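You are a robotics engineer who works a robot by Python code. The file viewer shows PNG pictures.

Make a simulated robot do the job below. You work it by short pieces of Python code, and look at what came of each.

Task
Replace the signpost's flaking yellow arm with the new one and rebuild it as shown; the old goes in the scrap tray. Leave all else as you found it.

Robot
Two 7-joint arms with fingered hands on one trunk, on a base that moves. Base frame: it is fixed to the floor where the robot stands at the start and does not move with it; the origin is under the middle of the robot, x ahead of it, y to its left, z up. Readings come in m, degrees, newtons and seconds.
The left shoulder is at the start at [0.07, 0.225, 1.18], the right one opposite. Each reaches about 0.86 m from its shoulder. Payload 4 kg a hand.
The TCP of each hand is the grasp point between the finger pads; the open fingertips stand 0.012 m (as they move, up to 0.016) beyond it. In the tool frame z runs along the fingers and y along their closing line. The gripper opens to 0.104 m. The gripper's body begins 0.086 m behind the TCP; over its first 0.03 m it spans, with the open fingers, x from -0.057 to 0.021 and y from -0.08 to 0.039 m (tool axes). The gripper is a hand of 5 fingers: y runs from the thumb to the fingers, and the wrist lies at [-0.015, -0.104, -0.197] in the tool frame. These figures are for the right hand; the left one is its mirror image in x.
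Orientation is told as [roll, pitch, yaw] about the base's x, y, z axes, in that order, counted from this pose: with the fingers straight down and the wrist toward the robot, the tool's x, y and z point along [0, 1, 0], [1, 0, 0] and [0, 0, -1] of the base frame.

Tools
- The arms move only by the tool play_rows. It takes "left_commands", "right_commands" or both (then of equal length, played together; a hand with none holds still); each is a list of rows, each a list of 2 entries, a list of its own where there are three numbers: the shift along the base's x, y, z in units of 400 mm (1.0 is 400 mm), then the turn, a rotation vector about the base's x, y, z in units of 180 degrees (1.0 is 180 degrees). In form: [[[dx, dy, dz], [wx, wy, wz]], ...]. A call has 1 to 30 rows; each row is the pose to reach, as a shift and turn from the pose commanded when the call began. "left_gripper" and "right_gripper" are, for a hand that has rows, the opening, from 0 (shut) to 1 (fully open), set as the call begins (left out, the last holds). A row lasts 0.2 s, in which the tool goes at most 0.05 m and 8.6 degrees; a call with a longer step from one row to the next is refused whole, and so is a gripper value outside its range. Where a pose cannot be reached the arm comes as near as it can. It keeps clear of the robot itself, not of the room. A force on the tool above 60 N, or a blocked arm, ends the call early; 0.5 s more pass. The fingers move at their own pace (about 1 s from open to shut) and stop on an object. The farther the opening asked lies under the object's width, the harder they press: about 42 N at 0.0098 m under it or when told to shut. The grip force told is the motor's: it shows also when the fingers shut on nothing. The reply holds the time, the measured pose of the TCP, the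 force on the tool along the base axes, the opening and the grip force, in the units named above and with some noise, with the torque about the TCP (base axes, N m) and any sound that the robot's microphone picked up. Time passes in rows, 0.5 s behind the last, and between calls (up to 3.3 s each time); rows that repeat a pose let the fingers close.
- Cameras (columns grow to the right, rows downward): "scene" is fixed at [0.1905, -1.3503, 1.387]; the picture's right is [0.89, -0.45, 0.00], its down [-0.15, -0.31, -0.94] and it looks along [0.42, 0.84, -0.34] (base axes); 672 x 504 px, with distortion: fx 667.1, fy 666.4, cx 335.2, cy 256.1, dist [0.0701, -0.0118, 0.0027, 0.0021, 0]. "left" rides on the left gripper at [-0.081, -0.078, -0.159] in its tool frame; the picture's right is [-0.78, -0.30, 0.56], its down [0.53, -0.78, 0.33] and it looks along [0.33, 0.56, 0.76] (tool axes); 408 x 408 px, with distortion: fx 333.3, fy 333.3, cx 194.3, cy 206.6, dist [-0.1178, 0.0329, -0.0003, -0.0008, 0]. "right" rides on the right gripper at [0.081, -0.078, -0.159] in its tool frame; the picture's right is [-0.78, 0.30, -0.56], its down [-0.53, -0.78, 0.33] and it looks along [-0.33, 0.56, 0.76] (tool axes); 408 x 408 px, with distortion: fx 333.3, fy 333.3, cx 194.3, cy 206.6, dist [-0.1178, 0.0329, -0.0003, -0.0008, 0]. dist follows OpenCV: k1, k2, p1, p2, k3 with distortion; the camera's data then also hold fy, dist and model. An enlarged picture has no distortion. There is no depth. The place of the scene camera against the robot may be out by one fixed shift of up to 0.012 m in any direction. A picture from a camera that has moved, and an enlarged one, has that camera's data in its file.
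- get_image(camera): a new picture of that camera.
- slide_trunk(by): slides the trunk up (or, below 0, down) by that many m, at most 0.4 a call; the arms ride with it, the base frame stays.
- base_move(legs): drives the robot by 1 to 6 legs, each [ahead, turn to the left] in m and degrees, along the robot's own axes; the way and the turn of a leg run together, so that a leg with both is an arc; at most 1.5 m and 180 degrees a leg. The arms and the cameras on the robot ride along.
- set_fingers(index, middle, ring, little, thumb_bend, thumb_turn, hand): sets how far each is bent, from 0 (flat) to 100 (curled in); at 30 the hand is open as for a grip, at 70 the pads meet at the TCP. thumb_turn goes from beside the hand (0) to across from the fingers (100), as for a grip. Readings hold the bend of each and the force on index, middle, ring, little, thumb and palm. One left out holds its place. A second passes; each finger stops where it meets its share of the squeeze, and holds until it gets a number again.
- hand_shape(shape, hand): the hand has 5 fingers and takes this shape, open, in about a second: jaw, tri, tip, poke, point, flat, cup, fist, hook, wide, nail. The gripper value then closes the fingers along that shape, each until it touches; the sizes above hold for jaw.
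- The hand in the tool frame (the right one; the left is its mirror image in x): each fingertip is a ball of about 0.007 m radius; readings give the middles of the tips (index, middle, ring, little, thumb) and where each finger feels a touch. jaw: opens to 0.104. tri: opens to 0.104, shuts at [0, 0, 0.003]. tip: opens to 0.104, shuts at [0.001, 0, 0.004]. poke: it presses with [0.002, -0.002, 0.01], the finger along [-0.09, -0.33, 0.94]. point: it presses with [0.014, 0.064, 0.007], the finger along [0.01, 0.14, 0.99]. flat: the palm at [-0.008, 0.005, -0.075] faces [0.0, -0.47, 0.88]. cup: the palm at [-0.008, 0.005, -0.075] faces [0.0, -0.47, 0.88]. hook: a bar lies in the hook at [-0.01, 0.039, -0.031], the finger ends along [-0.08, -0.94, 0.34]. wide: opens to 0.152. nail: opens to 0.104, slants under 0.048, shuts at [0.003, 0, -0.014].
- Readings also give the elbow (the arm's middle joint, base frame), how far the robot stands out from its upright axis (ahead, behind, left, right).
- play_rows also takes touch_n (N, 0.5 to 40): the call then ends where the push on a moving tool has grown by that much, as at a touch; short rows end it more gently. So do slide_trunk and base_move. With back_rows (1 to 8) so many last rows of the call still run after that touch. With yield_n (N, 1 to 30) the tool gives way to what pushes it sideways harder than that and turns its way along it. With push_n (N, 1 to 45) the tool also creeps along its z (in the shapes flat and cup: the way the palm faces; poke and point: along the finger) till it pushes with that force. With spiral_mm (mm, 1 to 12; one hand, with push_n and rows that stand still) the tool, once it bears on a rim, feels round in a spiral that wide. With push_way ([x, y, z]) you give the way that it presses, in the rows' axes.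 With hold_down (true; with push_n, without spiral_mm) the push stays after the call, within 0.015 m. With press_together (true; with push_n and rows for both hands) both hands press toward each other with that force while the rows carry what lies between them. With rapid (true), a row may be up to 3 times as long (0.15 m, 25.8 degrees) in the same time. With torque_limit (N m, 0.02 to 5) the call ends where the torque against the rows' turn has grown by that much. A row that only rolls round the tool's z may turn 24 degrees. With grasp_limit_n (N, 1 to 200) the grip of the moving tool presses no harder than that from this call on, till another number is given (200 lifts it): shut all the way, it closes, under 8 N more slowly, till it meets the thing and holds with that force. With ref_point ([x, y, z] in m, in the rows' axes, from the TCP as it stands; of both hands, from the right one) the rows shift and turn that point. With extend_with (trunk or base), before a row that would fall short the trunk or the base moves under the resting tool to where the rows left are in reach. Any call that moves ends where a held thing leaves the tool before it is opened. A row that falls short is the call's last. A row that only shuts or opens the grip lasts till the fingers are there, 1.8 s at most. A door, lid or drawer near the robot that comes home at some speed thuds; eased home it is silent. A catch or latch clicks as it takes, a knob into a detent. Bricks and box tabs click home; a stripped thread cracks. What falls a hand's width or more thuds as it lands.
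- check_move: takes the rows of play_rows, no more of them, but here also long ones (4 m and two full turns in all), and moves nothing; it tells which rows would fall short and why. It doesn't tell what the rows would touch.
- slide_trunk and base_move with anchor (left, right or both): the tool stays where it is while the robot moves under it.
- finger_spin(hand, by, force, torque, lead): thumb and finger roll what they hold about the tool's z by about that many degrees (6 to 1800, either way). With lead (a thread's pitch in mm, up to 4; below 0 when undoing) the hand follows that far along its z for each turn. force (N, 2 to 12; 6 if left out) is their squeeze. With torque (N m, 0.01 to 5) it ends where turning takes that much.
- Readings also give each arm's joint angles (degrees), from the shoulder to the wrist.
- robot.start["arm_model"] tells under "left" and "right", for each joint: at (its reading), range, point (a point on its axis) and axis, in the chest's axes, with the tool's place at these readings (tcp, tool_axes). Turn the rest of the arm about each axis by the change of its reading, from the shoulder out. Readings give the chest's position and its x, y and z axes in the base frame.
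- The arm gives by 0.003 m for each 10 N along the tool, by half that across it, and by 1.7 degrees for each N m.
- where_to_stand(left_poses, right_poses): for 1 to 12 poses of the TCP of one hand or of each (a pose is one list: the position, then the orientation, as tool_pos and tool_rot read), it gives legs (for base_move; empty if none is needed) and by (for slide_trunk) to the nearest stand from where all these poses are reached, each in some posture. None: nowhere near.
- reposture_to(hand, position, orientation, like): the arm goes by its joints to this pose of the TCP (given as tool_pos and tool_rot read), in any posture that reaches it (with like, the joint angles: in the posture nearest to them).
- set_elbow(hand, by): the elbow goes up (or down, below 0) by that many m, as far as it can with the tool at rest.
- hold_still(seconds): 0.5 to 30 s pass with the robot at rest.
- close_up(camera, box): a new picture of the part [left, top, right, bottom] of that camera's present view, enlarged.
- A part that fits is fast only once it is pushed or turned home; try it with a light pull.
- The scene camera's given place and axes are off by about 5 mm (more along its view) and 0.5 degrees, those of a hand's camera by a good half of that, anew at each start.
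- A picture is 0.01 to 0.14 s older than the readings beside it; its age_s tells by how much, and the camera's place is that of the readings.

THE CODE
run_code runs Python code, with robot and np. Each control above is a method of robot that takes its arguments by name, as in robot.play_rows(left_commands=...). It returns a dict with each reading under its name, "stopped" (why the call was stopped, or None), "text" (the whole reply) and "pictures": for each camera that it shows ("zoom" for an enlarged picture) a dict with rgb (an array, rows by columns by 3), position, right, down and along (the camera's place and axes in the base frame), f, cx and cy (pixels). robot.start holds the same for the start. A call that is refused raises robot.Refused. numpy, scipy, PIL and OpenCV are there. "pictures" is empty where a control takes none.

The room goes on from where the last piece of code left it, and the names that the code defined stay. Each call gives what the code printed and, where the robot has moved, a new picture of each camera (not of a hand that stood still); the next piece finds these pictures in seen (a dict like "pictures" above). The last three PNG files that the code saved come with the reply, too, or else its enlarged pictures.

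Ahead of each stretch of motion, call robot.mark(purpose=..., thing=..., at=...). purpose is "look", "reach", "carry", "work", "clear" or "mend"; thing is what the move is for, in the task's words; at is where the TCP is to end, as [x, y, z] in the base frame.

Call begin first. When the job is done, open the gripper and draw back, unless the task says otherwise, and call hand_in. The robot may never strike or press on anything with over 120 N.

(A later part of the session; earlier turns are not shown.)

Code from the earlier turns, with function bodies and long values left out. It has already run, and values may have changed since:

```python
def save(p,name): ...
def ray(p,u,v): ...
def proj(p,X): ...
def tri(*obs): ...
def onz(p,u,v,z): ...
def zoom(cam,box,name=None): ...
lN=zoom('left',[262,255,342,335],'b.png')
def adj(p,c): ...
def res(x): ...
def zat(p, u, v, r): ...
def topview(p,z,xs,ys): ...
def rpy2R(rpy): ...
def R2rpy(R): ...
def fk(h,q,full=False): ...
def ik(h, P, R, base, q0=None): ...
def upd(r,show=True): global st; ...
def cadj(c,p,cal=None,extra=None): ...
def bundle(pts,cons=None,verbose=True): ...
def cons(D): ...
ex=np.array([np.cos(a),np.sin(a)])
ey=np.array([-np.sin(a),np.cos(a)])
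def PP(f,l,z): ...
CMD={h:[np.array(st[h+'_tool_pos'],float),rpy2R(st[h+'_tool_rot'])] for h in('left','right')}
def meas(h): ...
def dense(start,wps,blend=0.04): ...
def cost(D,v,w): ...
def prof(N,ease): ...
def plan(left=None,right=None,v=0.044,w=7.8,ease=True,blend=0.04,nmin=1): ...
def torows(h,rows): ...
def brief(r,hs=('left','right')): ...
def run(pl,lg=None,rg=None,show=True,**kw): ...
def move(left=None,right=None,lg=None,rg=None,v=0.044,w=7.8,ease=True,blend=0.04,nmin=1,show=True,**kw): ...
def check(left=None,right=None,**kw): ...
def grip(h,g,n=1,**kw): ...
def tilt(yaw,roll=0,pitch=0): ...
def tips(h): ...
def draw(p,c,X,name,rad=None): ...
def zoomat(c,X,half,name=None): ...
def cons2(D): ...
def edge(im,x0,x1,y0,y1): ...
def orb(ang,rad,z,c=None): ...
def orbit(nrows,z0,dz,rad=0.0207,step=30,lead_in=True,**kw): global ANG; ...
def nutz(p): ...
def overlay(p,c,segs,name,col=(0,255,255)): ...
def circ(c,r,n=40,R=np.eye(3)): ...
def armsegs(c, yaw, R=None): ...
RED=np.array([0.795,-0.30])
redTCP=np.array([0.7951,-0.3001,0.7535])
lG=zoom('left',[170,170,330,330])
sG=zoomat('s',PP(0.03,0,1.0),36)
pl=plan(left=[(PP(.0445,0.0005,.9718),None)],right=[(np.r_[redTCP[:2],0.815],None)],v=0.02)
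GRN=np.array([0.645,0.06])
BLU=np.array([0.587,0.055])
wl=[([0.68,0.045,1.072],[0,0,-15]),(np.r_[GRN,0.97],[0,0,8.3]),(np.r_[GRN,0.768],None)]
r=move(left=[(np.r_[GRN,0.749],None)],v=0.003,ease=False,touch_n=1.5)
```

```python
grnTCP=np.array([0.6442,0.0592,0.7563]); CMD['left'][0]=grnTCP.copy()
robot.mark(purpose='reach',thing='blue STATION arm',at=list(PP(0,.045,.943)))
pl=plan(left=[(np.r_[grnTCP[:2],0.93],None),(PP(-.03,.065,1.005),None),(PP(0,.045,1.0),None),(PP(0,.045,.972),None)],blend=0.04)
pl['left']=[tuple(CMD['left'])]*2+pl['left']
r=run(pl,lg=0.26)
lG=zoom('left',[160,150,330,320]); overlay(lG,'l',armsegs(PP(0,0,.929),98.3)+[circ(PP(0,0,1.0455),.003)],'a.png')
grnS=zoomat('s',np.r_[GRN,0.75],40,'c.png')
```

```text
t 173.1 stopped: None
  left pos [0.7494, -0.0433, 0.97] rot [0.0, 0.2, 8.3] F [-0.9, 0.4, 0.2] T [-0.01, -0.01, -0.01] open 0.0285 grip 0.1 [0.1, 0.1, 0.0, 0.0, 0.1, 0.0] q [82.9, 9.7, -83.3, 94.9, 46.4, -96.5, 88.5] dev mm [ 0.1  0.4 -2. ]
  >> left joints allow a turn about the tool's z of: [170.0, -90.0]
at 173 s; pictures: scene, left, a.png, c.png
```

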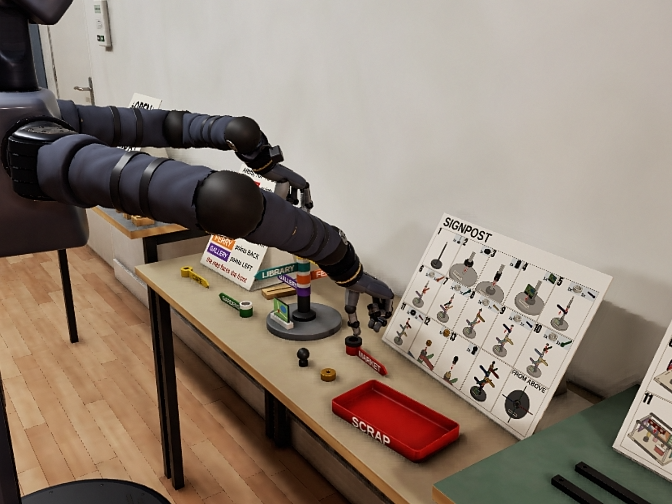

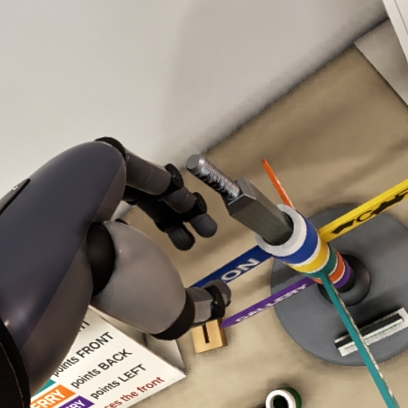

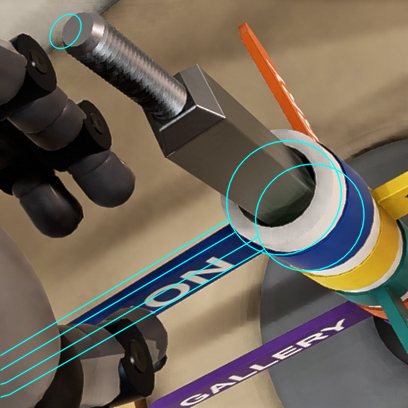

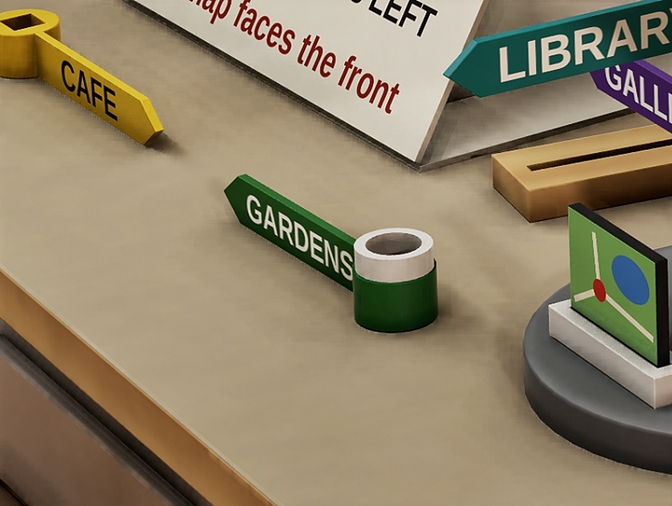

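```python
r=move(left=[(PP(0.0003,.0445,.9438),None)],v=0.015,show=False)
r=grip('left',0,grasp_limit_n=10); print(r['left_fingertips'])
robot.mark(purpose='carry',thing='blue STATION arm with its spacer',at=list(PP(0,.045,1.072)))
r=move(left=[(PP(0.0003,.0445,1.072),None)],v=0.005,touch_n=4); print(r['left_fingertips'])
lB=zoomat('l',PP(0,.015,1.07),80,'b.png'); sA=zoomat('s',PP(0,0.03,1.05),40,'c.png')
```

```text
t 176.0 stopped: None
  left pos [0.7506, -0.0444, 0.9432] rot [0.0, 0.1, 8.4] F [0.9, -1.3, 0.4] T [0.02, 0.01, 0.0] open 0.0 grip 10.3 [5.0, 3.5, 0.0, 0.0, 8.4, 0.1] q [80.3, 9.6, -85.0, 94.3, 43.7, -94.6, 89.4] dev mm [ 0.9 -0.3 -0.6]
  >> left_mean force: [-0.01, -0.02, 0.14]
  >> left_touch: [[-0.0089, 0.0017, 0.0035], [0.0096, 0.0007, 0.0032], -, -, [-0.0002, -0.0033, 0.003]]
  >> right_mean force: [0.15, -0.05, 0.09]
  >> left joints allow a turn about the tool's z of: [170.0, -90.0]
[[-0.0083, 0.005, 0.0038], [0.0092, 0.0058, 0.0031], [0.0244, -0.0075, -0.0575], [0.0356, -0.0082, -0.0648], [-0.0002, -0.0088, 0.0043]]
t 182.3 stopped: None
  left pos [0.7498, -0.0435, 1.0707] rot [0.0, 0.1, 8.4] F [-0.6, 0.3, -0.3] T [0.0, -0.02, -0.01] open 0.0 grip 10.0 [5.7, 4.4, 0.0, 0.1, 10.0, 0.0] q [97.6, 9.1, -82.1, 92.3, 60.6, -98.6, 86.9] dev mm [ 0.1  0.6 -1.3]
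  >> left_touch: [[-0.0091, -0.0001, 0.0039], [0.0086, 0.0, 0.0022], -, -, [0.0006, -0.0048, 0.0026]]
  >> left joints allow a turn about the tool's z of: [160.0, -80.0]
[[-0.0088, 0.0034, 0.0049], [0.008, 0.0061, 0.0039], [0.0256, -0.0046, -0.065], [0.0352, -0.0068, -0.0698], [-0.0002, -0.0088, 0.0043]]
at 182 s; pictures: scene, left, b.png, c.png
```

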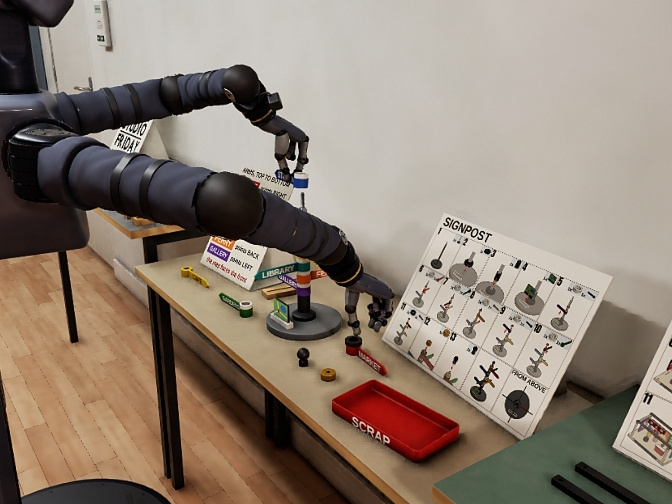

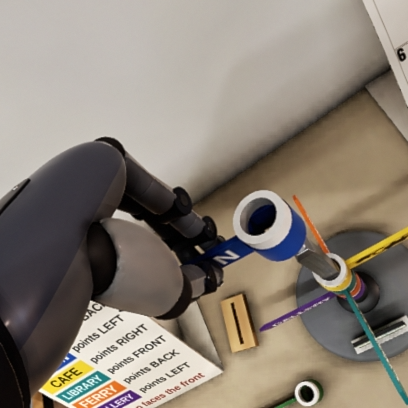

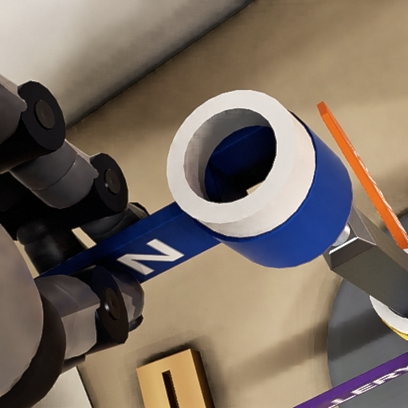

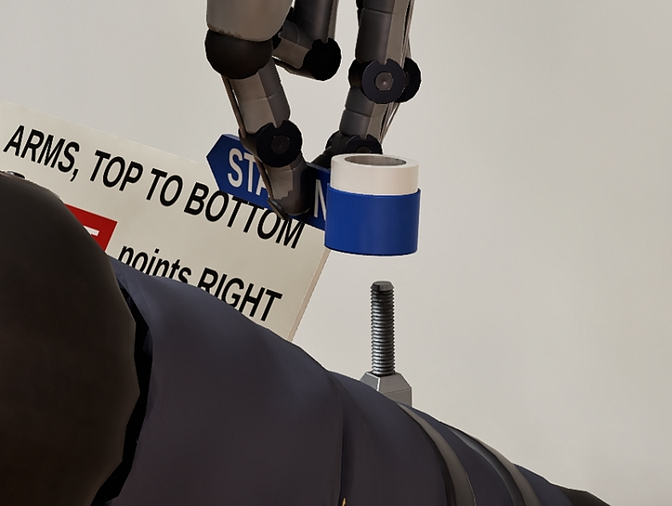

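```python
wl=[([0.62,0.04,1.072],None),(np.r_[BLU,0.97],None),(np.r_[BLU,0.768],None)]
wr=[(np.r_[redTCP[:2],0.96],None),(PP(0,-.19,1.0),[0,0,8.3])]
check(left=wl,right=wr,blend=0.06)
robot.mark(purpose='carry',thing='blue STATION arm to the table',at=[0.587,0.055,0.755])
r=move(left=wl,right=wr,blend=0.06)
r=move(left=[(np.r_[BLU,0.749],None)],v=0.003,ease=False,touch_n=1.5)
lB=zoomat('l',np.r_[BLU+[0,-.02],0.76],90,'b.png'); sA=zoomat('s',np.r_[BLU,0.76],40,'c.png')
sY=zoomat('s',PP(0,-.03,0.92),36,'a.png')
```

```text
rows 13 every row is in reach
left fingertips at the last pose, as now bent (base frame): [[0.593, 0.046, 0.762], [0.592, 0.063, 0.763], [0.579, 0.078, 0.832], [0.576, 0.089, 0.837], [0.578, 0.053, 0.764]]
right fingertips at the last pose, as now bent (base frame): [[0.802, -0.265, 0.996], [0.804, -0.282, 0.996], [0.779, -0.302, 1.055], [0.78, -0.313, 1.061], [0.761, -0.279, 0.997]]
t 185.4 stopped: None
  left pos [0.5873, 0.0551, 0.7673] rot [0.0, 0.1, 8.3] F [0.5, 0.1, 0.0] T [0.01, -0.01, 0.01] open 0.0 grip 10.0 [5.7, 4.1, 0.0, 0.1, 9.8, 0.1] q [75.8, 20.8, -120.5, 122.6, 26.4, -89.8, 125.8] dev mm [ 0.3  0.1 -0.7]
  right pos [0.7825, -0.2752, 0.9988] rot [0.0, 0.2, 8.6] F [-0.1, -0.7, 0.0] T [0.05, -0.01, 0.01] open 0.0287 grip 0.0 [0.0, 0.1, 0.0, 0.0, 0.0, 0.0] q [106.1, 60.4, -106.3, 104.9, -107.1, 56.7, -137.2] dev mm [-0.7  1.  -1.2]
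  >> left_touch: [[-0.0087, -0.0008, 0.0041], [0.0094, 0.0019, 0.0041], -, -, [-0.001, -0.0045, 0.003]]
  >> left joints allow a turn about the tool's z of: [90.0, -60.0]
  >> right joints allow a turn about the tool's z of: [330.0, -20.0]
t 187.2 stopped: stopped in row 7 (left hand): the force on the tool changed by as much as was asked; the commanded pose now lies on the row's line, as far along as the tool got
  left pos [0.5862, 0.054, 0.7554] rot [0.1, 0.1, 8.4] F [0.4, -0.2, -0.3] T [0.02, -0.02, 0.03] open 0.0 grip 10.1 [6.1, 4.1, 0.0, 0.0, 10.1, 0.1] q [74.2, 20.7, -121.2, 120.9, 24.8, -88.9, 125.8] dev mm [0. 0. 0.]
  >> left_touch: [[-0.008, 0.0001, 0.0043], [0.0092, 0.0015, 0.004], -, -, [-0.001, -0.004, 0.0029]]
  >> left joints allow a turn about the tool's z of: [360.0, -60.0]
  >> stopped in row 7 (left hand): the force on the tool changed by as much as was asked; the commanded pose now lies on the row's line, as far along as the tool got
at 187 s; pictures: scene, right, left, b.png, c.png, a.png
```

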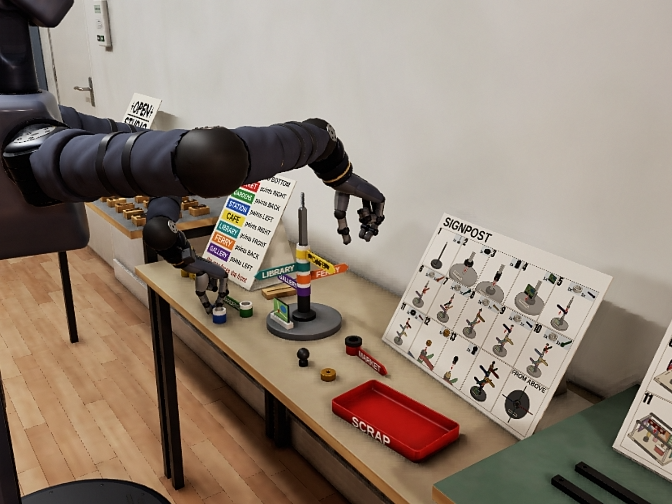

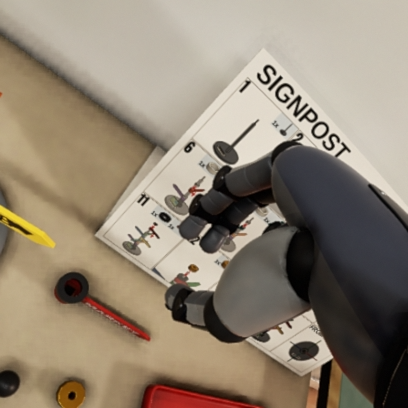

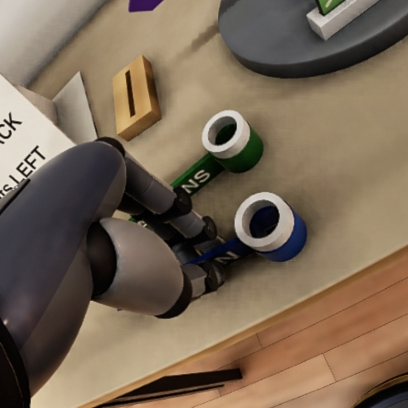

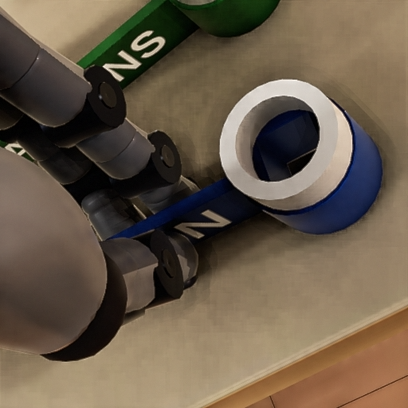

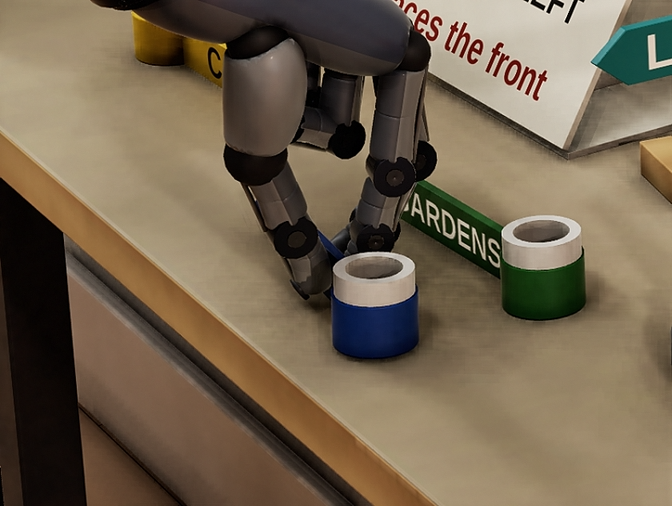

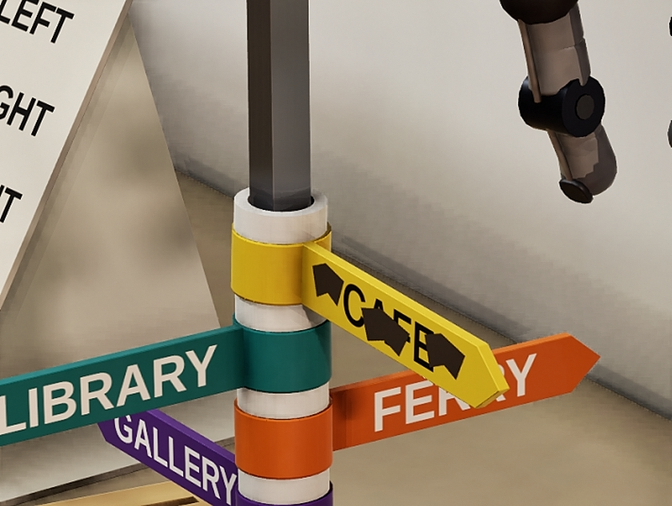

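```python
S=cadj('s',sY); zs=[zat(S,281,v,rr) for v,rr in((217,.014),(246,.015),(305,.015),(332,.015))]; print(zs)
bluTCP=np.array([0.5868,0.0546,0.7555]); CMD['left'][0]=bluTCP.copy()
robot.mark(purpose='clear',thing='blue STATION arm',at=[0.587,0.055,0.83])
pl=plan(left=[(np.r_[bluTCP[:2],0.83],None)],v=0.03); pl['left']=[tuple(CMD['left'])]*2+pl['left']
r=run(pl,lg=0.26,show=False)
parkL=zoom('left',[150,130,330,310]); parkS=zoomat('s',np.r_[BLU+[.03,0],0.75],40)
RT30=tilt(8.3,-30)
spT=lambda z:PP(0,0,z)-RT30[:,2]*0.0035
robot.mark(purpose='reach',thing='white spacer above the old yellow arm',at=list(spT(0.926)))
r=upd(robot.hand_shape(shape='tip',hand='left'),False)
wl=[([0.61,0.05,0.96],[-8,0,8.3]),(PP(0,.06,0.985),RT30),(spT(0.936),None)]
check(left=wl+[(spT(0.926),None),(spT(1.06),None)])
r=move(left=wl,lg=0.44,blend=0.04); print(r['left_fingertips'])
tl=tips('left'); print(tl[[0,4]])
f3=zoomat('s',PP(0,0,0.935),24); draw(f3,'s',tl[[0,4]],'a.png',.007)
f2=zoomat('l',PP(0,0,0.929),70); overlay(f2,'l',[circ(PP(0,0,0.929),.014)]+[circ(x,.0005) for x in tl[[0,4]]],'b.png')
```

```text
[0.9288, 0.9197, 0.9004, 0.8915]
rows 14 every row is in reach
left fingertips at the last pose, as now bent (base frame): [[0.811, -0.081, 1.058], [0.749, -0.056, 1.098], [0.742, -0.039, 1.098], [0.739, -0.026, 1.098], [0.698, -0.096, 1.06]]
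t 193.7 stopped: None
  left pos [0.7564, -0.0871, 0.9382] rot [-30.0, 0.1, 8.1] F [0.4, -0.7, -0.2] T [-0.01, 0.0, 0.03] open 0.0448 grip 0.1 [0.0, 0.0, 0.0, 0.0, 0.0, 0.0] q [84.0, 19.0, -95.2, 102.5, 39.5, -63.7, 115.2] dev mm [ 0.9 -0.6 -0.8]
  >> left joints allow a turn about the tool's z of: [360.0, -110.0]
[[0.0005, 0.0302, 0.004], [0.0089, -0.0034, -0.0469], [0.0242, -0.0066, -0.0563], [0.0361, -0.0077, -0.0624], [-0.0003, -0.0316, 0.0024]]
[[ 0.7865 -0.0844  0.9344]
 [ 0.7253 -0.093   0.9363]]
at 194 s; pictures: scene, left, a.png, b.png
```

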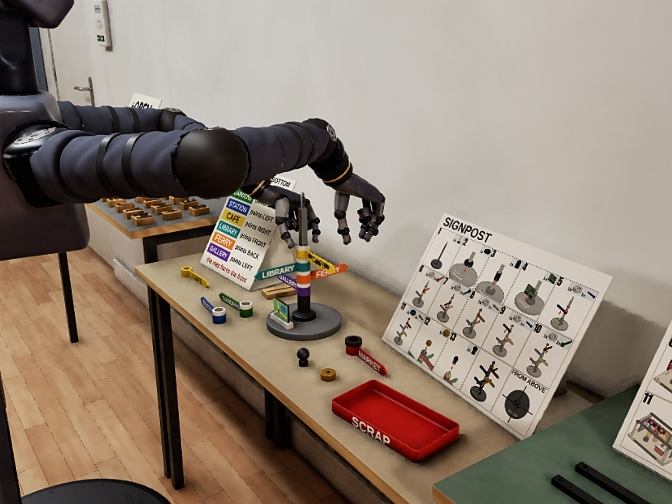

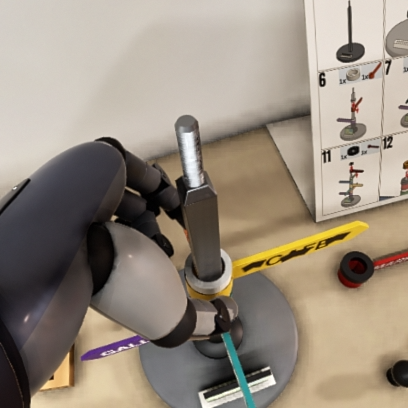

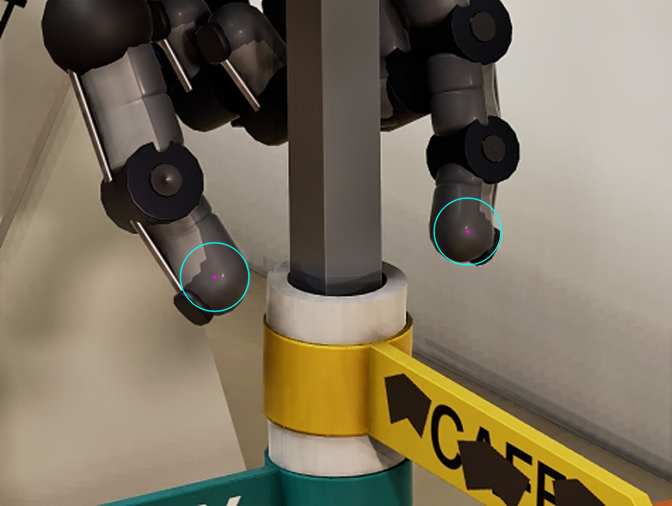

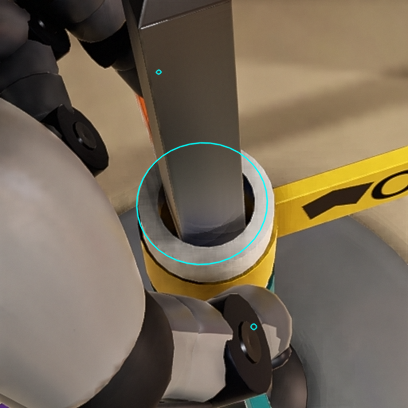

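```python
off=-0.0008*np.r_[ex,0]-0.0008*np.r_[ey,0]
r=move(left=[(spT(0.9263)+off,None)],v=0.008,show=False)
r=grip('left',0,grasp_limit_n=4)
if r['left_finger_force']<2: r=grip('left',None,n=2)
print(r['left_fingertips']); tl=tips('left'); print(tl[[0,4]])
f3=zoomat('s',PP(0,0,0.93),20,'a.png'); f2=zoomat('l',PP(0,0,0.929),60,'b.png')
```

```text
t 196.2 stopped: None
  left pos [0.7551, -0.0875, 0.9294] rot [-30.0, 0.1, 8.1] F [-0.3, -0.6, 0.2] T [-0.01, 0.0, 0.01] open 0.0227 grip 3.7 [3.8, 0.0, 0.0, 0.1, 4.1, 0.1] q [82.8, 18.9, -95.6, 102.1, 38.1, -63.3, 115.6] dev mm [ 0.2 -0.1  0.1]
  >> left_mean force: [-0.47, -0.15, 0.03]
  >> left_touch: [[0.0012, 0.0133, 0.0036], -, -, -, [-0.0016, -0.0149, 0.0038]]
  >> right_mean force: [-0.33, 0.01, 0.22]
  >> left joints allow a turn about the tool's z of: [360.0, -110.0]
[[0.0, 0.0193, 0.0041], [0.0092, -0.0039, -0.0509], [0.0251, -0.0065, -0.0588], [0.0352, -0.0085, -0.0646], [0.0003, -0.0196, 0.0032]]
[[ 0.7745 -0.0868  0.9258]
 [ 0.7359 -0.0916  0.9265]]
at 196 s; pictures: scene, left, a.png, b.png
```

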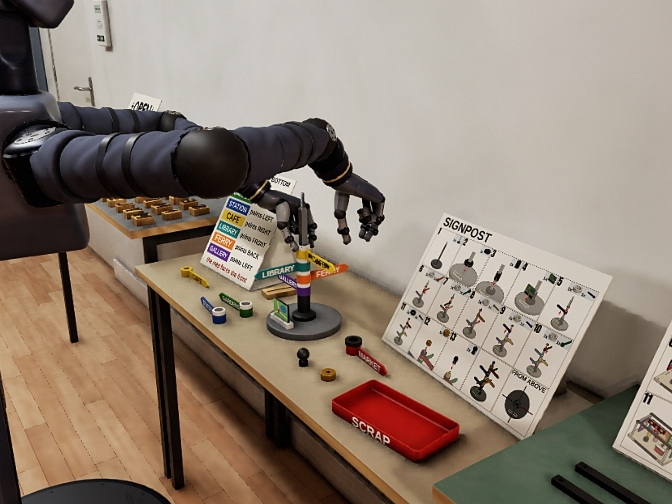

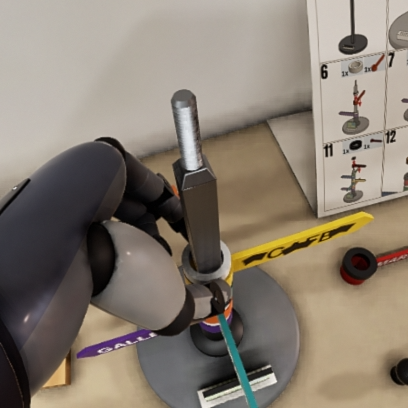

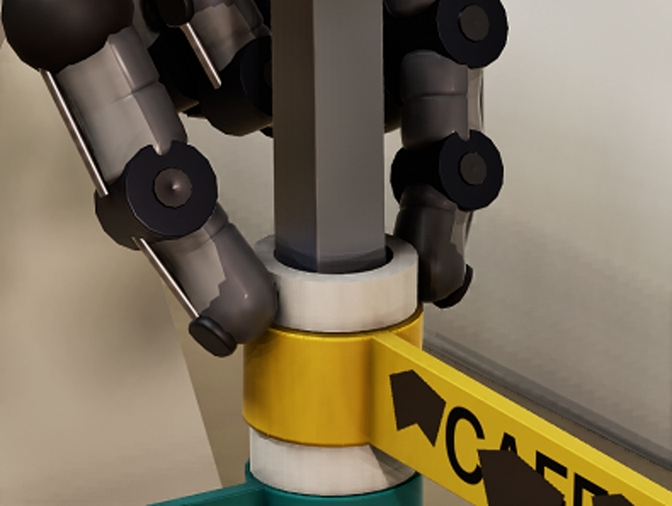

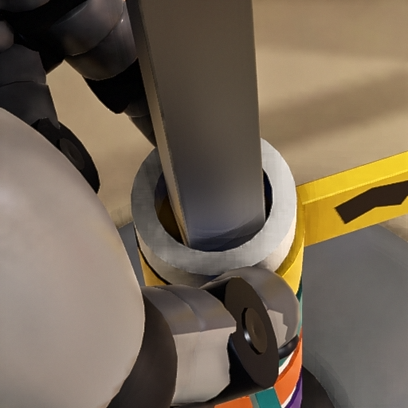

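```python
robot.mark(purpose='carry',thing='white spacer',at=list(spT(1.063)))
r=move(left=[(spT(1.063)+off*0.5,None)],v=0.005,touch_n=3); print(r['left_fingertips'])
f3=zoomat('s',PP(0,0,1.055),22,'a.png'); f2=zoomat('l',PP(0,0,1.063),55,'b.png')
sN2=zoomat('s',[0.61,0.27,0.75],28,'c.png')
```

```text
t 202.5 stopped: None
  left pos [0.7553, -0.0873, 1.064] rot [-30.0, 0.1, 8.1] F [0.9, -0.2, 0.4] T [-0.01, 0.0, 0.02] open 0.0219 grip 4.0 [4.1, 0.0, 0.1, 0.0, 4.1, 0.0] q [96.2, 19.0, -86.2, 102.7, 56.4, -71.2, 107.9] dev mm [ 0.1 -0.4 -2. ]
  >> left_touch: [[0.0011, 0.0137, 0.0037], -, -, -, [-0.0005, -0.0149, 0.0035]]
  >> left joints allow a turn about the tool's z of: [60.0, -100.0]
[[0.0, 0.0193, 0.0041], [0.0084, -0.0034, -0.0546], [0.0257, -0.0053, -0.0626], [0.0367, -0.0071, -0.0687], [-0.0001, -0.0203, 0.0031]]
at 203 s; pictures: scene, left, a.png, b.png, c.png
```

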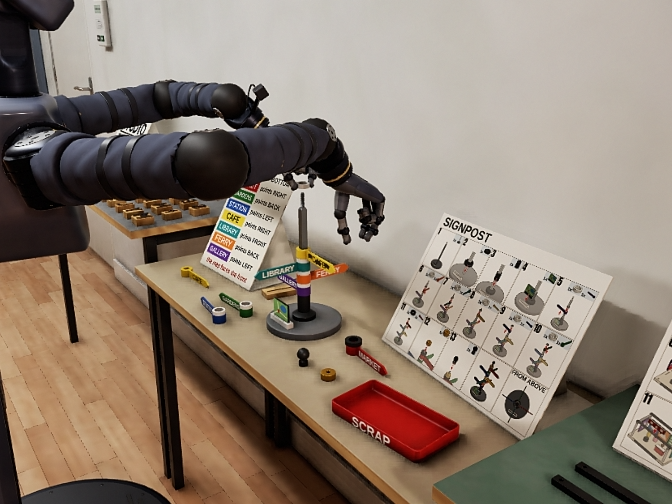

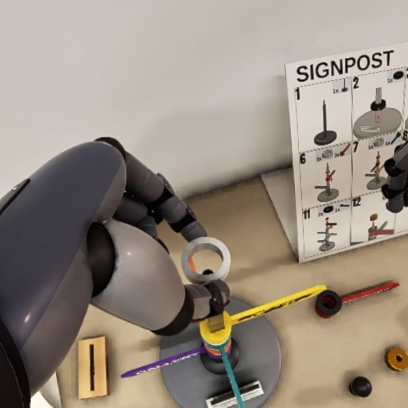

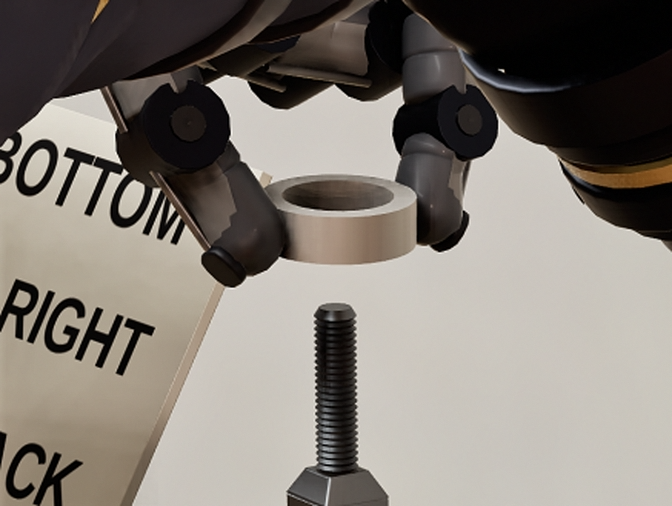

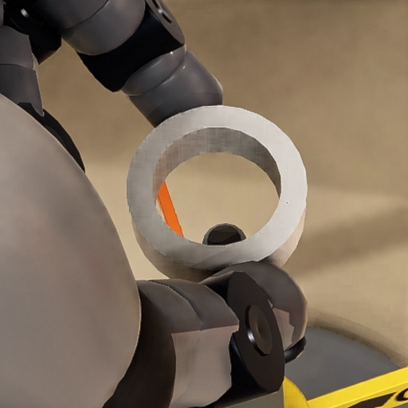

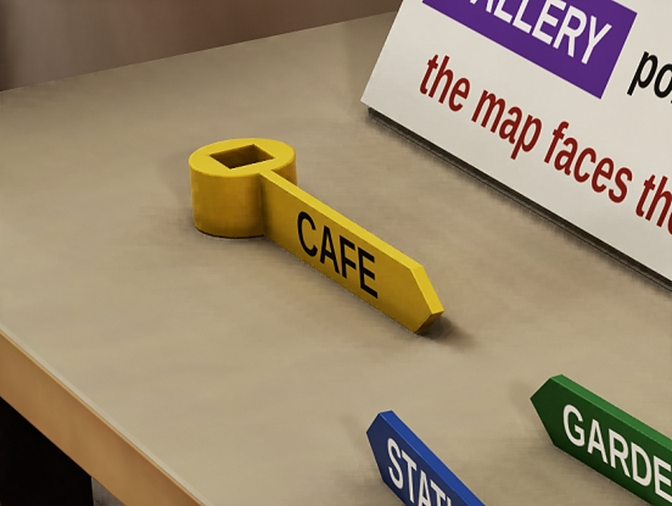

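```python
pT,RT=meas('left')
c=tri((cadj('l',f2),217,181),(cadj('s',f3),340,193)); print('spacer top',c,'rel TCP',c[0]-pT)
spRel=c[0]-pT; spImg=f2
h1=onz(cadj('l',lN),89,276,0.7605); print(h1,onz(cadj('s',sN2),242,156,0.7605),tri((cadj('l',lN),89,276),(cadj('s',sN2),242,156)))
NEW=h1[:2].copy(); RN=tilt(11.4,-30)
wl=[([0.63,0.12,1.055],None),(np.r_[NEW,0.92],RN),(np.r_[NEW,0.788],None)]
wr=[(PP(0,-.06,1.0),None),(PP(0,-.045,0.945),None)]
check(left=wl+[(np.r_[NEW,0.753],None)],right=wr,blend=0.08)
```

```text
spacer top (array([ 0.756 , -0.0909,  1.0674]), [0.0005, 0.0005]) rel TCP [ 0.0007 -0.0036  0.0034]
[0.5989 0.3236 0.7605] [0.6002 0.3321 0.7605] (array([0.598 , 0.3225, 0.7641]), [0.0001, 0.0001])
rows 17 every row is in reach
left fingertips at the last pose, as now bent (base frame): [[0.618, 0.325, 0.749], [0.589, 0.356, 0.796], [0.584, 0.375, 0.794], [0.579, 0.387, 0.792], [0.58, 0.319, 0.749]]
right fingertips at the last pose, as now bent (base frame): [[0.781, -0.121, 0.941], [0.783, -0.138, 0.941], [0.759, -0.158, 1.0], [0.759, -0.169, 1.006], [0.74, -0.135, 0.941]]
at 203 s; pictures: scene
```

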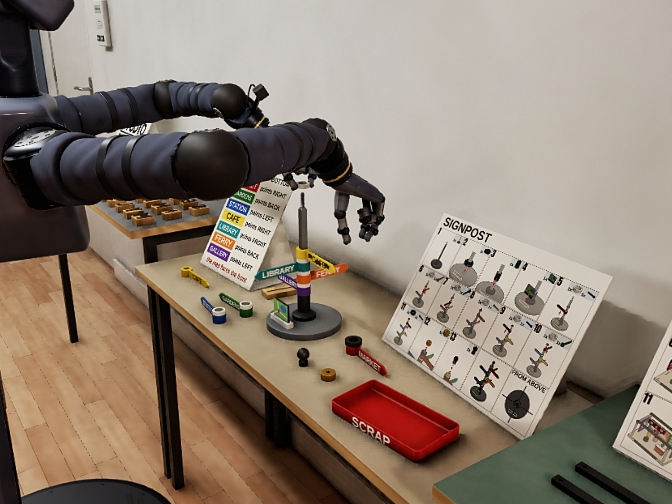

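```python
tgt=NEW+[-0.001,0.003]
wl=[([0.63,0.12,1.055],None),(np.r_[tgt,0.92],RN),(np.r_[tgt,0.786],None)]
robot.mark(purpose='carry',thing='white spacer onto the new yellow arm (right hand reaches for the old arm)',at=list(np.r_[tgt,0.77]))
r=move(left=wl,right=wr,blend=0.08)
f2=zoomat('l',np.r_[NEW,0.772],60,'a.png'); f3=zoomat('s',np.r_[NEW,0.77],18,'b.png')
rY=zoom('right',[60,150,260,350]); overlay(rY,'r',armsegs(PP(0,0,.900),8.3-90)+[circ(PP(0,0,1.0455),.003)],'c.png')
```

```text
t 206.4 stopped: None
  left pos [0.5967, 0.3269, 0.7853] rot [-29.9, 0.0, 11.5] F [-1.4, 0.2, 0.2] T [-0.02, -0.01, -0.04] open 0.0229 grip 4.1 [3.5, 0.1, 0.0, 0.1, 3.7, 0.0] q [80.1, 89.5, -127.3, 120.0, -5.2, -14.8, 123.0] dev mm [-1.2  0.3 -0.7]
  right pos [0.7614, -0.1312, 0.9446] rot [0.0, 0.1, 8.6] F [0.5, -0.6, -0.1] T [-0.06, 0.0, 0.01] open 0.0287 grip 0.2 [0.0, 0.0, 0.1, 0.0, 0.1, 0.0] q [99.6, 42.3, -106.8, 110.4, -122.3, 61.6, -109.0] dev mm [-0.9  1.5 -0.4]
  >> left_touch: [[0.0014, 0.0143, 0.0037], -, -, -, [0.0003, -0.0131, 0.0035]]
  >> left joints allow a turn about the tool's z of: [0.0, -140.0]
  >> right joints allow a turn about the tool's z of: [320.0, -40.0]
at 206 s; pictures: scene, right, left, a.png, b.png, c.png
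```

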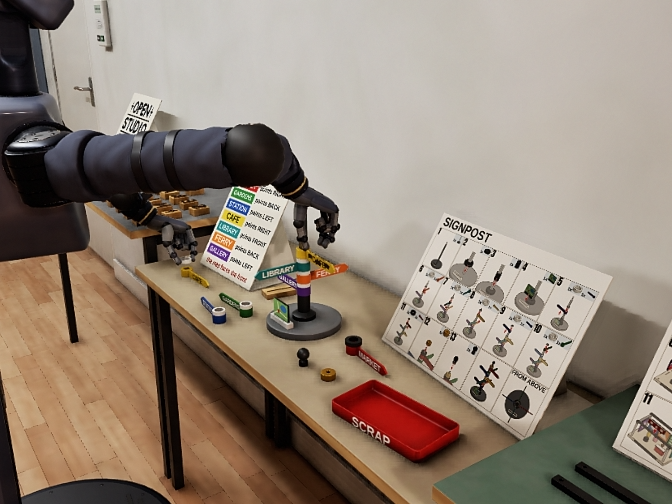

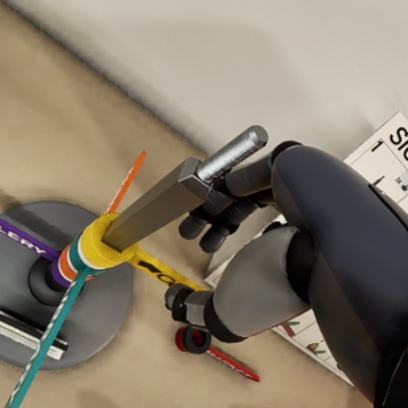

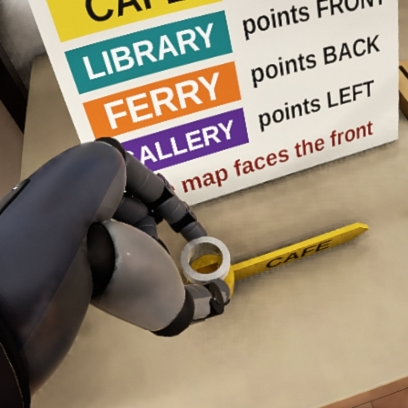

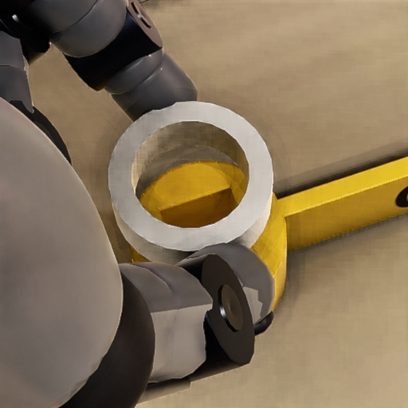

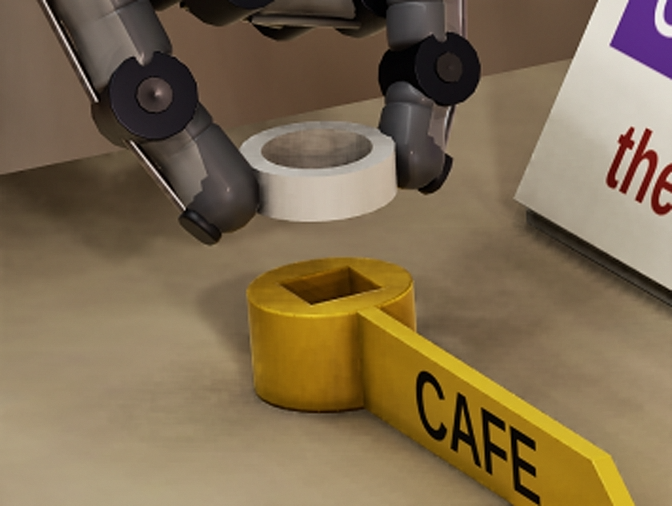

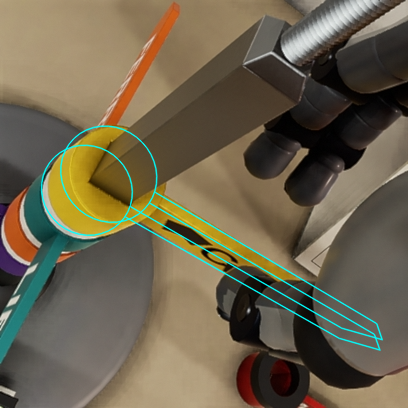

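```python
Lc,Sc=cadj('l',f2),cadj('s',f3)
sp=tri((Lc,191,176),(Sc,317,149)); A=tri((Lc,158,208),(Sc,351,266)); B=tri((Lc,230,187),(Sc,385,288))
print(sp,A,B,np.linalg.norm(A[0]-B[0]))
e=np.array([np.cos(np.radians(11.4)),np.sin(np.radians(11.4)),0])
hub=(A[0]+B[0])/2-e*np.linalg.norm(A[0]-B[0])/2; print('hub',hub,'delta',hub-sp[0])
overlay(f2,'l',[circ(hub,.015),circ(sp[0],.014),circ(sp[0],.0098)],'a.png'); overlay(f3,'s',[circ(hub,.015),circ(sp[0],.014),circ(sp[0],.0098)],'b.png')
```

```text
(array([0.597 , 0.3252, 0.7901]), [0.0013, 0.0013]) (array([0.6038, 0.3327, 0.7629]), [0.001, 0.001]) (array([0.6063, 0.3181, 0.7628]), [0.0011, 0.0011]) 0.014860777216452823
hub [0.5977 0.3239 0.7629] delta [ 0.0007 -0.0013 -0.0272]
at 206 s; pictures: a.png, b.png
```

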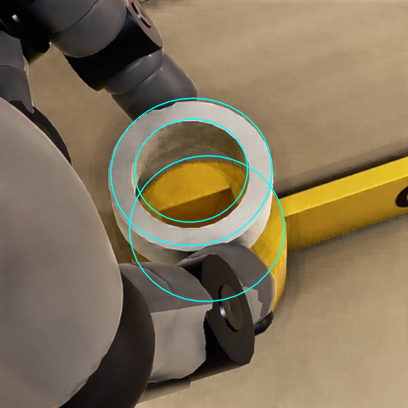

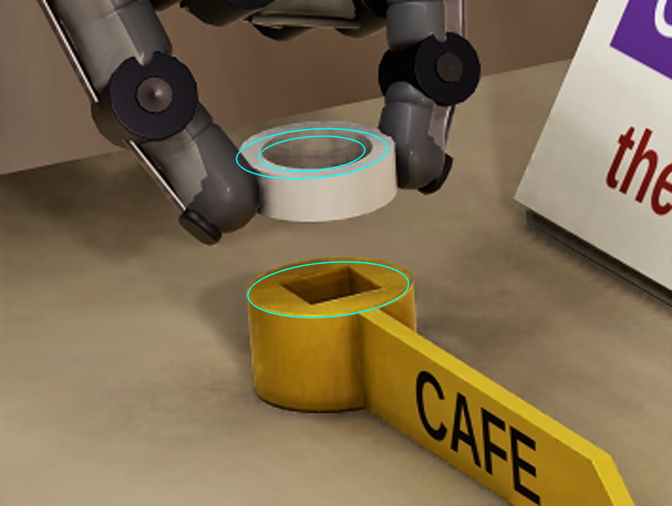

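```python
p0=CMD['left'][0].copy(); d=np.array([0.0003,-0.0013,0])
r=move(left=[(p0+d+[0,0,-0.006],None),(p0+d+[0,0,-0.0188],None)],right=[(PP(0,-.045,0.9142),None)],v=0.0045,touch_n=2,blend=0.002)
f2=zoomat('l',np.r_[NEW,0.768],60,'a.png'); f3=zoomat('s',np.r_[NEW,0.765],18,'b.png')
```

```text
t 209.3 stopped: stopped in row 10 (left hand): the force on the tool changed by as much as was asked; the commanded pose now lies on the row's line, as far along as the tool got
  left pos [0.5983, 0.3245, 0.767] rot [-29.9, -0.1, 11.5] F [0.5, 0.2, 0.7] T [0.0, -0.02, 0.03] open 0.0216 grip 4.2 [3.9, 0.0, 0.1, 0.0, 4.2, 0.0] q [75.7, 86.4, -126.2, 117.5, -18.8, -15.7, 137.0] dev mm [0. 0. 0.]
  right pos [0.7617, -0.1318, 0.9147] rot [0.0, 0.1, 8.6] F [0.0, 0.5, 0.8] T [-0.02, -0.01, 0.0] open 0.0287 grip 0.1 [0.0, 0.0, 0.0, 0.1, 0.0, 0.0] q [96.1, 41.8, -108.0, 109.6, -126.8, 59.8, -106.8] dev mm [0. 0. 0.]
  >> left_touch: [[-0.0001, 0.0135, 0.0039], -, -, -, [-0.0004, -0.0137, 0.0043]]
  >> left joints allow a turn about the tool's z of: [0.0, -170.0]
  >> right joints allow a turn about the tool's z of: [310.0, -40.0]
  >> stopped in row 10 (left hand): the force on the tool changed by as much as was asked; the commanded pose now lies on the row's line, as far along as the tool got
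at 209 s; pictures: scene, right, left, a.png, b.png
```

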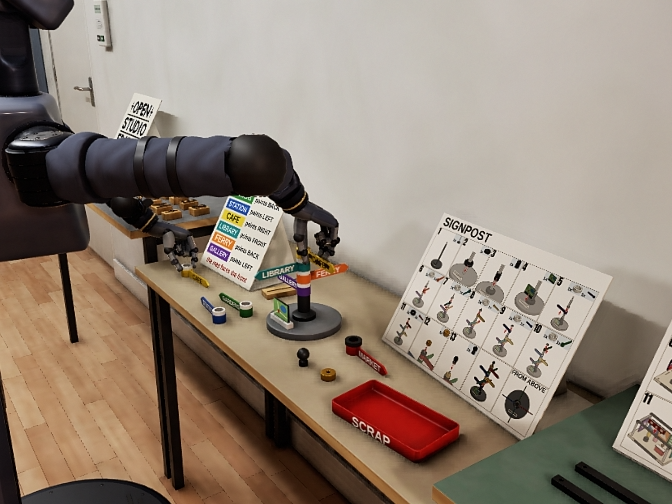

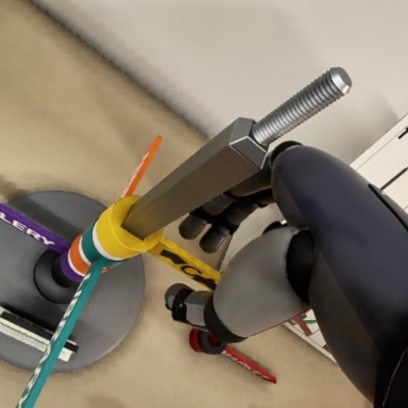

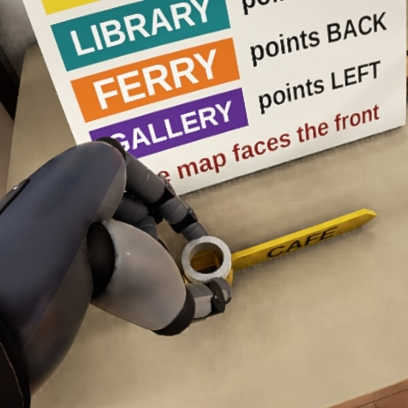

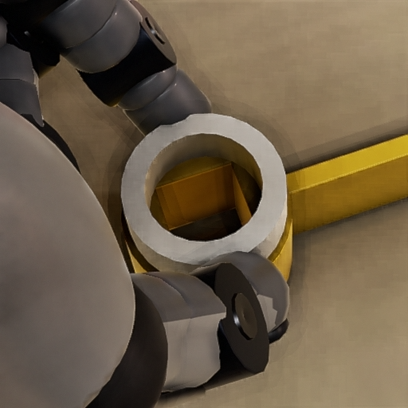

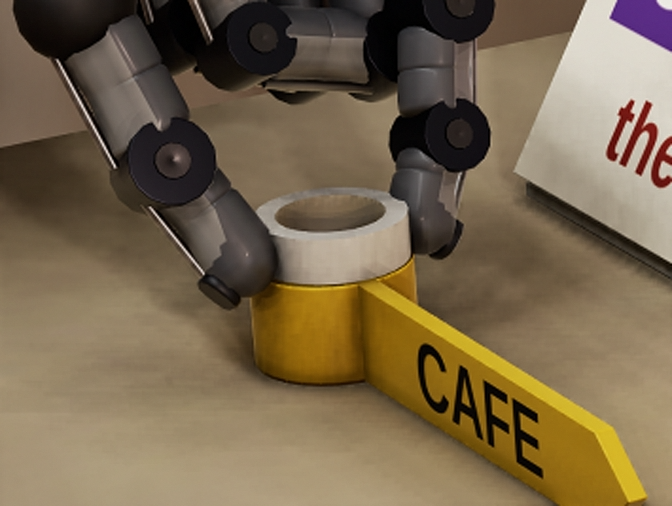

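```python
CMD['left'][0]=np.array([0.5980,0.3248,0.7672]); CMD['right'][0]=PP(0,-.045,0.9145)
robot.mark(purpose='reach',thing='new yellow CAFE arm',at=[0.598,0.3245,0.753])
pl=plan(left=[(CMD['left'][0]+[0,-0.0005,-0.0142],None)],v=0.008); pl['left']=[tuple(CMD['left'])]*2+pl['left']
r=run(pl,lg=0.38)
f2=zoomat('l',np.r_[NEW,0.76],60,'a.png'); f3=zoomat('s',np.r_[NEW,0.76],18,'b.png')
print(tips('left')[[0,4]])
```

```text
t 211.7 stopped: None
  left pos [0.5994, 0.3252, 0.754] rot [-29.9, -0.1, 11.5] F [0.3, -0.3, 1.8] T [0.0, 0.06, 0.01] open 0.0391 grip 0.0 [0.0, 0.0, 0.0, 0.1, 1.3, 0.1] q [71.6, 84.2, -124.4, 115.5, -26.9, -16.6, 145.3] dev mm [1.4 0.9 1. ]
  >> left_touch: [-, -, -, -, [0.0057, -0.0297, 0.0117]]
  >> left joints allow a turn about the tool's z of: [0.0, -180.0]
[[0.6263 0.329  0.7504]
 [0.5718 0.3179 0.7514]]
at 212 s; pictures: scene, left, a.png, b.png
```

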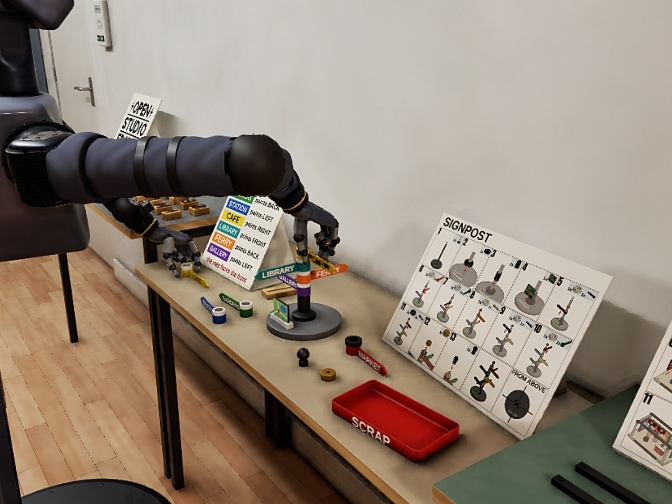

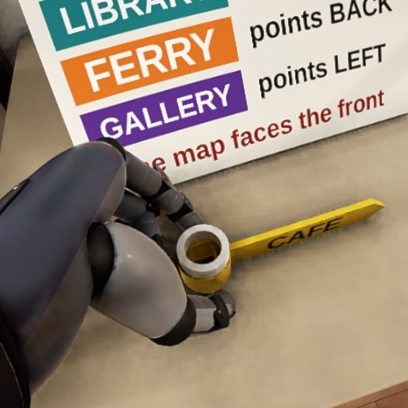

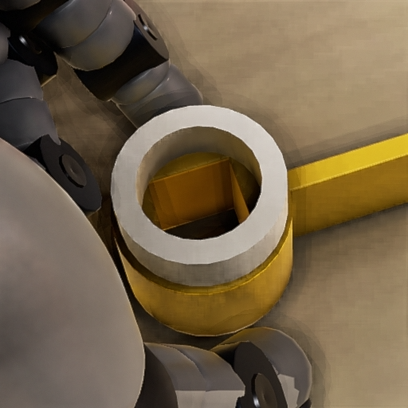

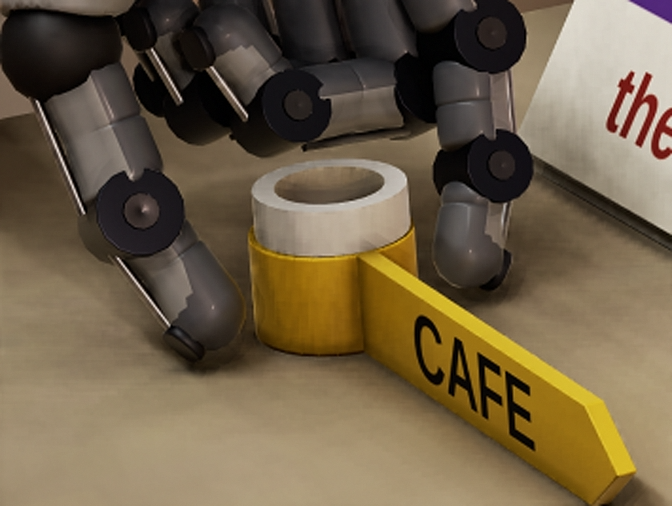

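```python
robot.mark(purpose='work',thing='grip the new and the old yellow arm',at=[0.598,0.3245,0.7545])
r=run({'left':[(CMD['left'][0]+[-0.0003,0,0.0013],CMD['left'][1])]*5,'right':[tuple(CMD['right'])]*5},lg=0,rg=0,grasp_limit_n=10)
print(r['left_fingertips'],r['right_fingertips'])
f2=zoomat('l',np.r_[NEW,0.76],60,'a.png')
robot.mark(purpose='carry',thing='old flaking yellow arm',at=list(PP(0,-.045,1.072)))
r=move(right=[(PP(0,-.045,1.07),None)],v=0.005,touch_n=4); print(r['right_fingertips'])
rB=zoomat('r',PP(0,-.015,1.07),80,'b.png'); sA=zoomat('s',PP(0,-.04,1.05),38,'c.png')
```

```text
t 213.1 stopped: None
  left pos [0.5983, 0.3247, 0.7539] rot [-29.9, -0.1, 11.5] F [-0.2, -0.2, -0.3] T [-0.03, -0.02, -0.02] open 0.026 grip 9.6 [9.4, 0.1, 0.1, 0.0, 9.4, 0.0] q [71.8, 84.4, -124.5, 115.6, -26.3, -16.6, 144.8] dev mm [ 0.6  0.4 -0.4]
  right pos [0.7617, -0.1317, 0.9149] rot [0.0, 0.1, 8.6] F [-0.1, 0.7, 0.9] T [0.0, 0.02, 0.03] open 0.0017 grip 0.1 [0.0, 1.1, 0.0, 0.0, 1.1, 0.0] q [96.1, 41.8, -107.9, 109.6, -126.7, 59.8, -106.9] dev mm [-0.6  1.   0.4]
  >> left_mean force: [0.19, 0.16, 0.19]
  >> left_touch: [[0.0007, 0.0133, 0.004], -, -, -, [0.0001, -0.0162, 0.0026]]
  >> right_mean force: [0.02, 0.13, 0.14]
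  >> right_touch: [-, [-0.0091, 0.0014, 0.0042], -, -, [0.0001, -0.002, 0.0042]]
  >> left joints allow a turn about the tool's z of: [0.0, -180.0]
  >> right joints allow a turn about the tool's z of: [310.0, -40.0]
[[0.0004, 0.018, 0.0032], [0.0081, -0.0033, -0.0529], [0.0258, -0.0074, -0.06], [0.036, -0.0062, -0.0655], [0.0005, -0.0224, 0.0034]] [[0.008, 0.0083, 0.0038], [-0.0094, 0.0061, 0.0043], [-0.0249, -0.0072, -0.0555], [-0.036, -0.0073, -0.0618], [-0.0003, -0.0098, 0.0034]]
t 220.8 stopped: None
  right pos [0.7628, -0.1319, 1.0692] rot [0.0, 0.1, 8.6] F [0.3, -0.3, -0.2] T [0.0, 0.01, 0.01] open 0.0005 grip 10.1 [3.8, 4.9, 0.1, 0.1, 8.9, 0.0] q [111.7, 42.3, -99.5, 107.7, -104.9, 70.5, -118.9] dev mm [ 0.5  0.8 -0.8]
  >> left_touch: [[-0.0006, 0.012, 0.0029], -, -, -, [0.0003, -0.0167, 0.0031]]
  >> right_touch: [[0.0089, 0.0033, 0.0039], [-0.0085, 0.0006, 0.003], -, -, [-0.0001, -0.002, 0.003]]
  >> right joints allow a turn about the tool's z of: [160.0, -30.0]
[[0.008, 0.0083, 0.0041], [-0.0082, 0.006, 0.0035], [-0.025, -0.0041, -0.0664], [-0.0361, -0.0057, -0.0694], [0.0014, -0.0082, 0.0022]]
at 221 s; pictures: scene, right, left, a.png, b.png, c.png
```

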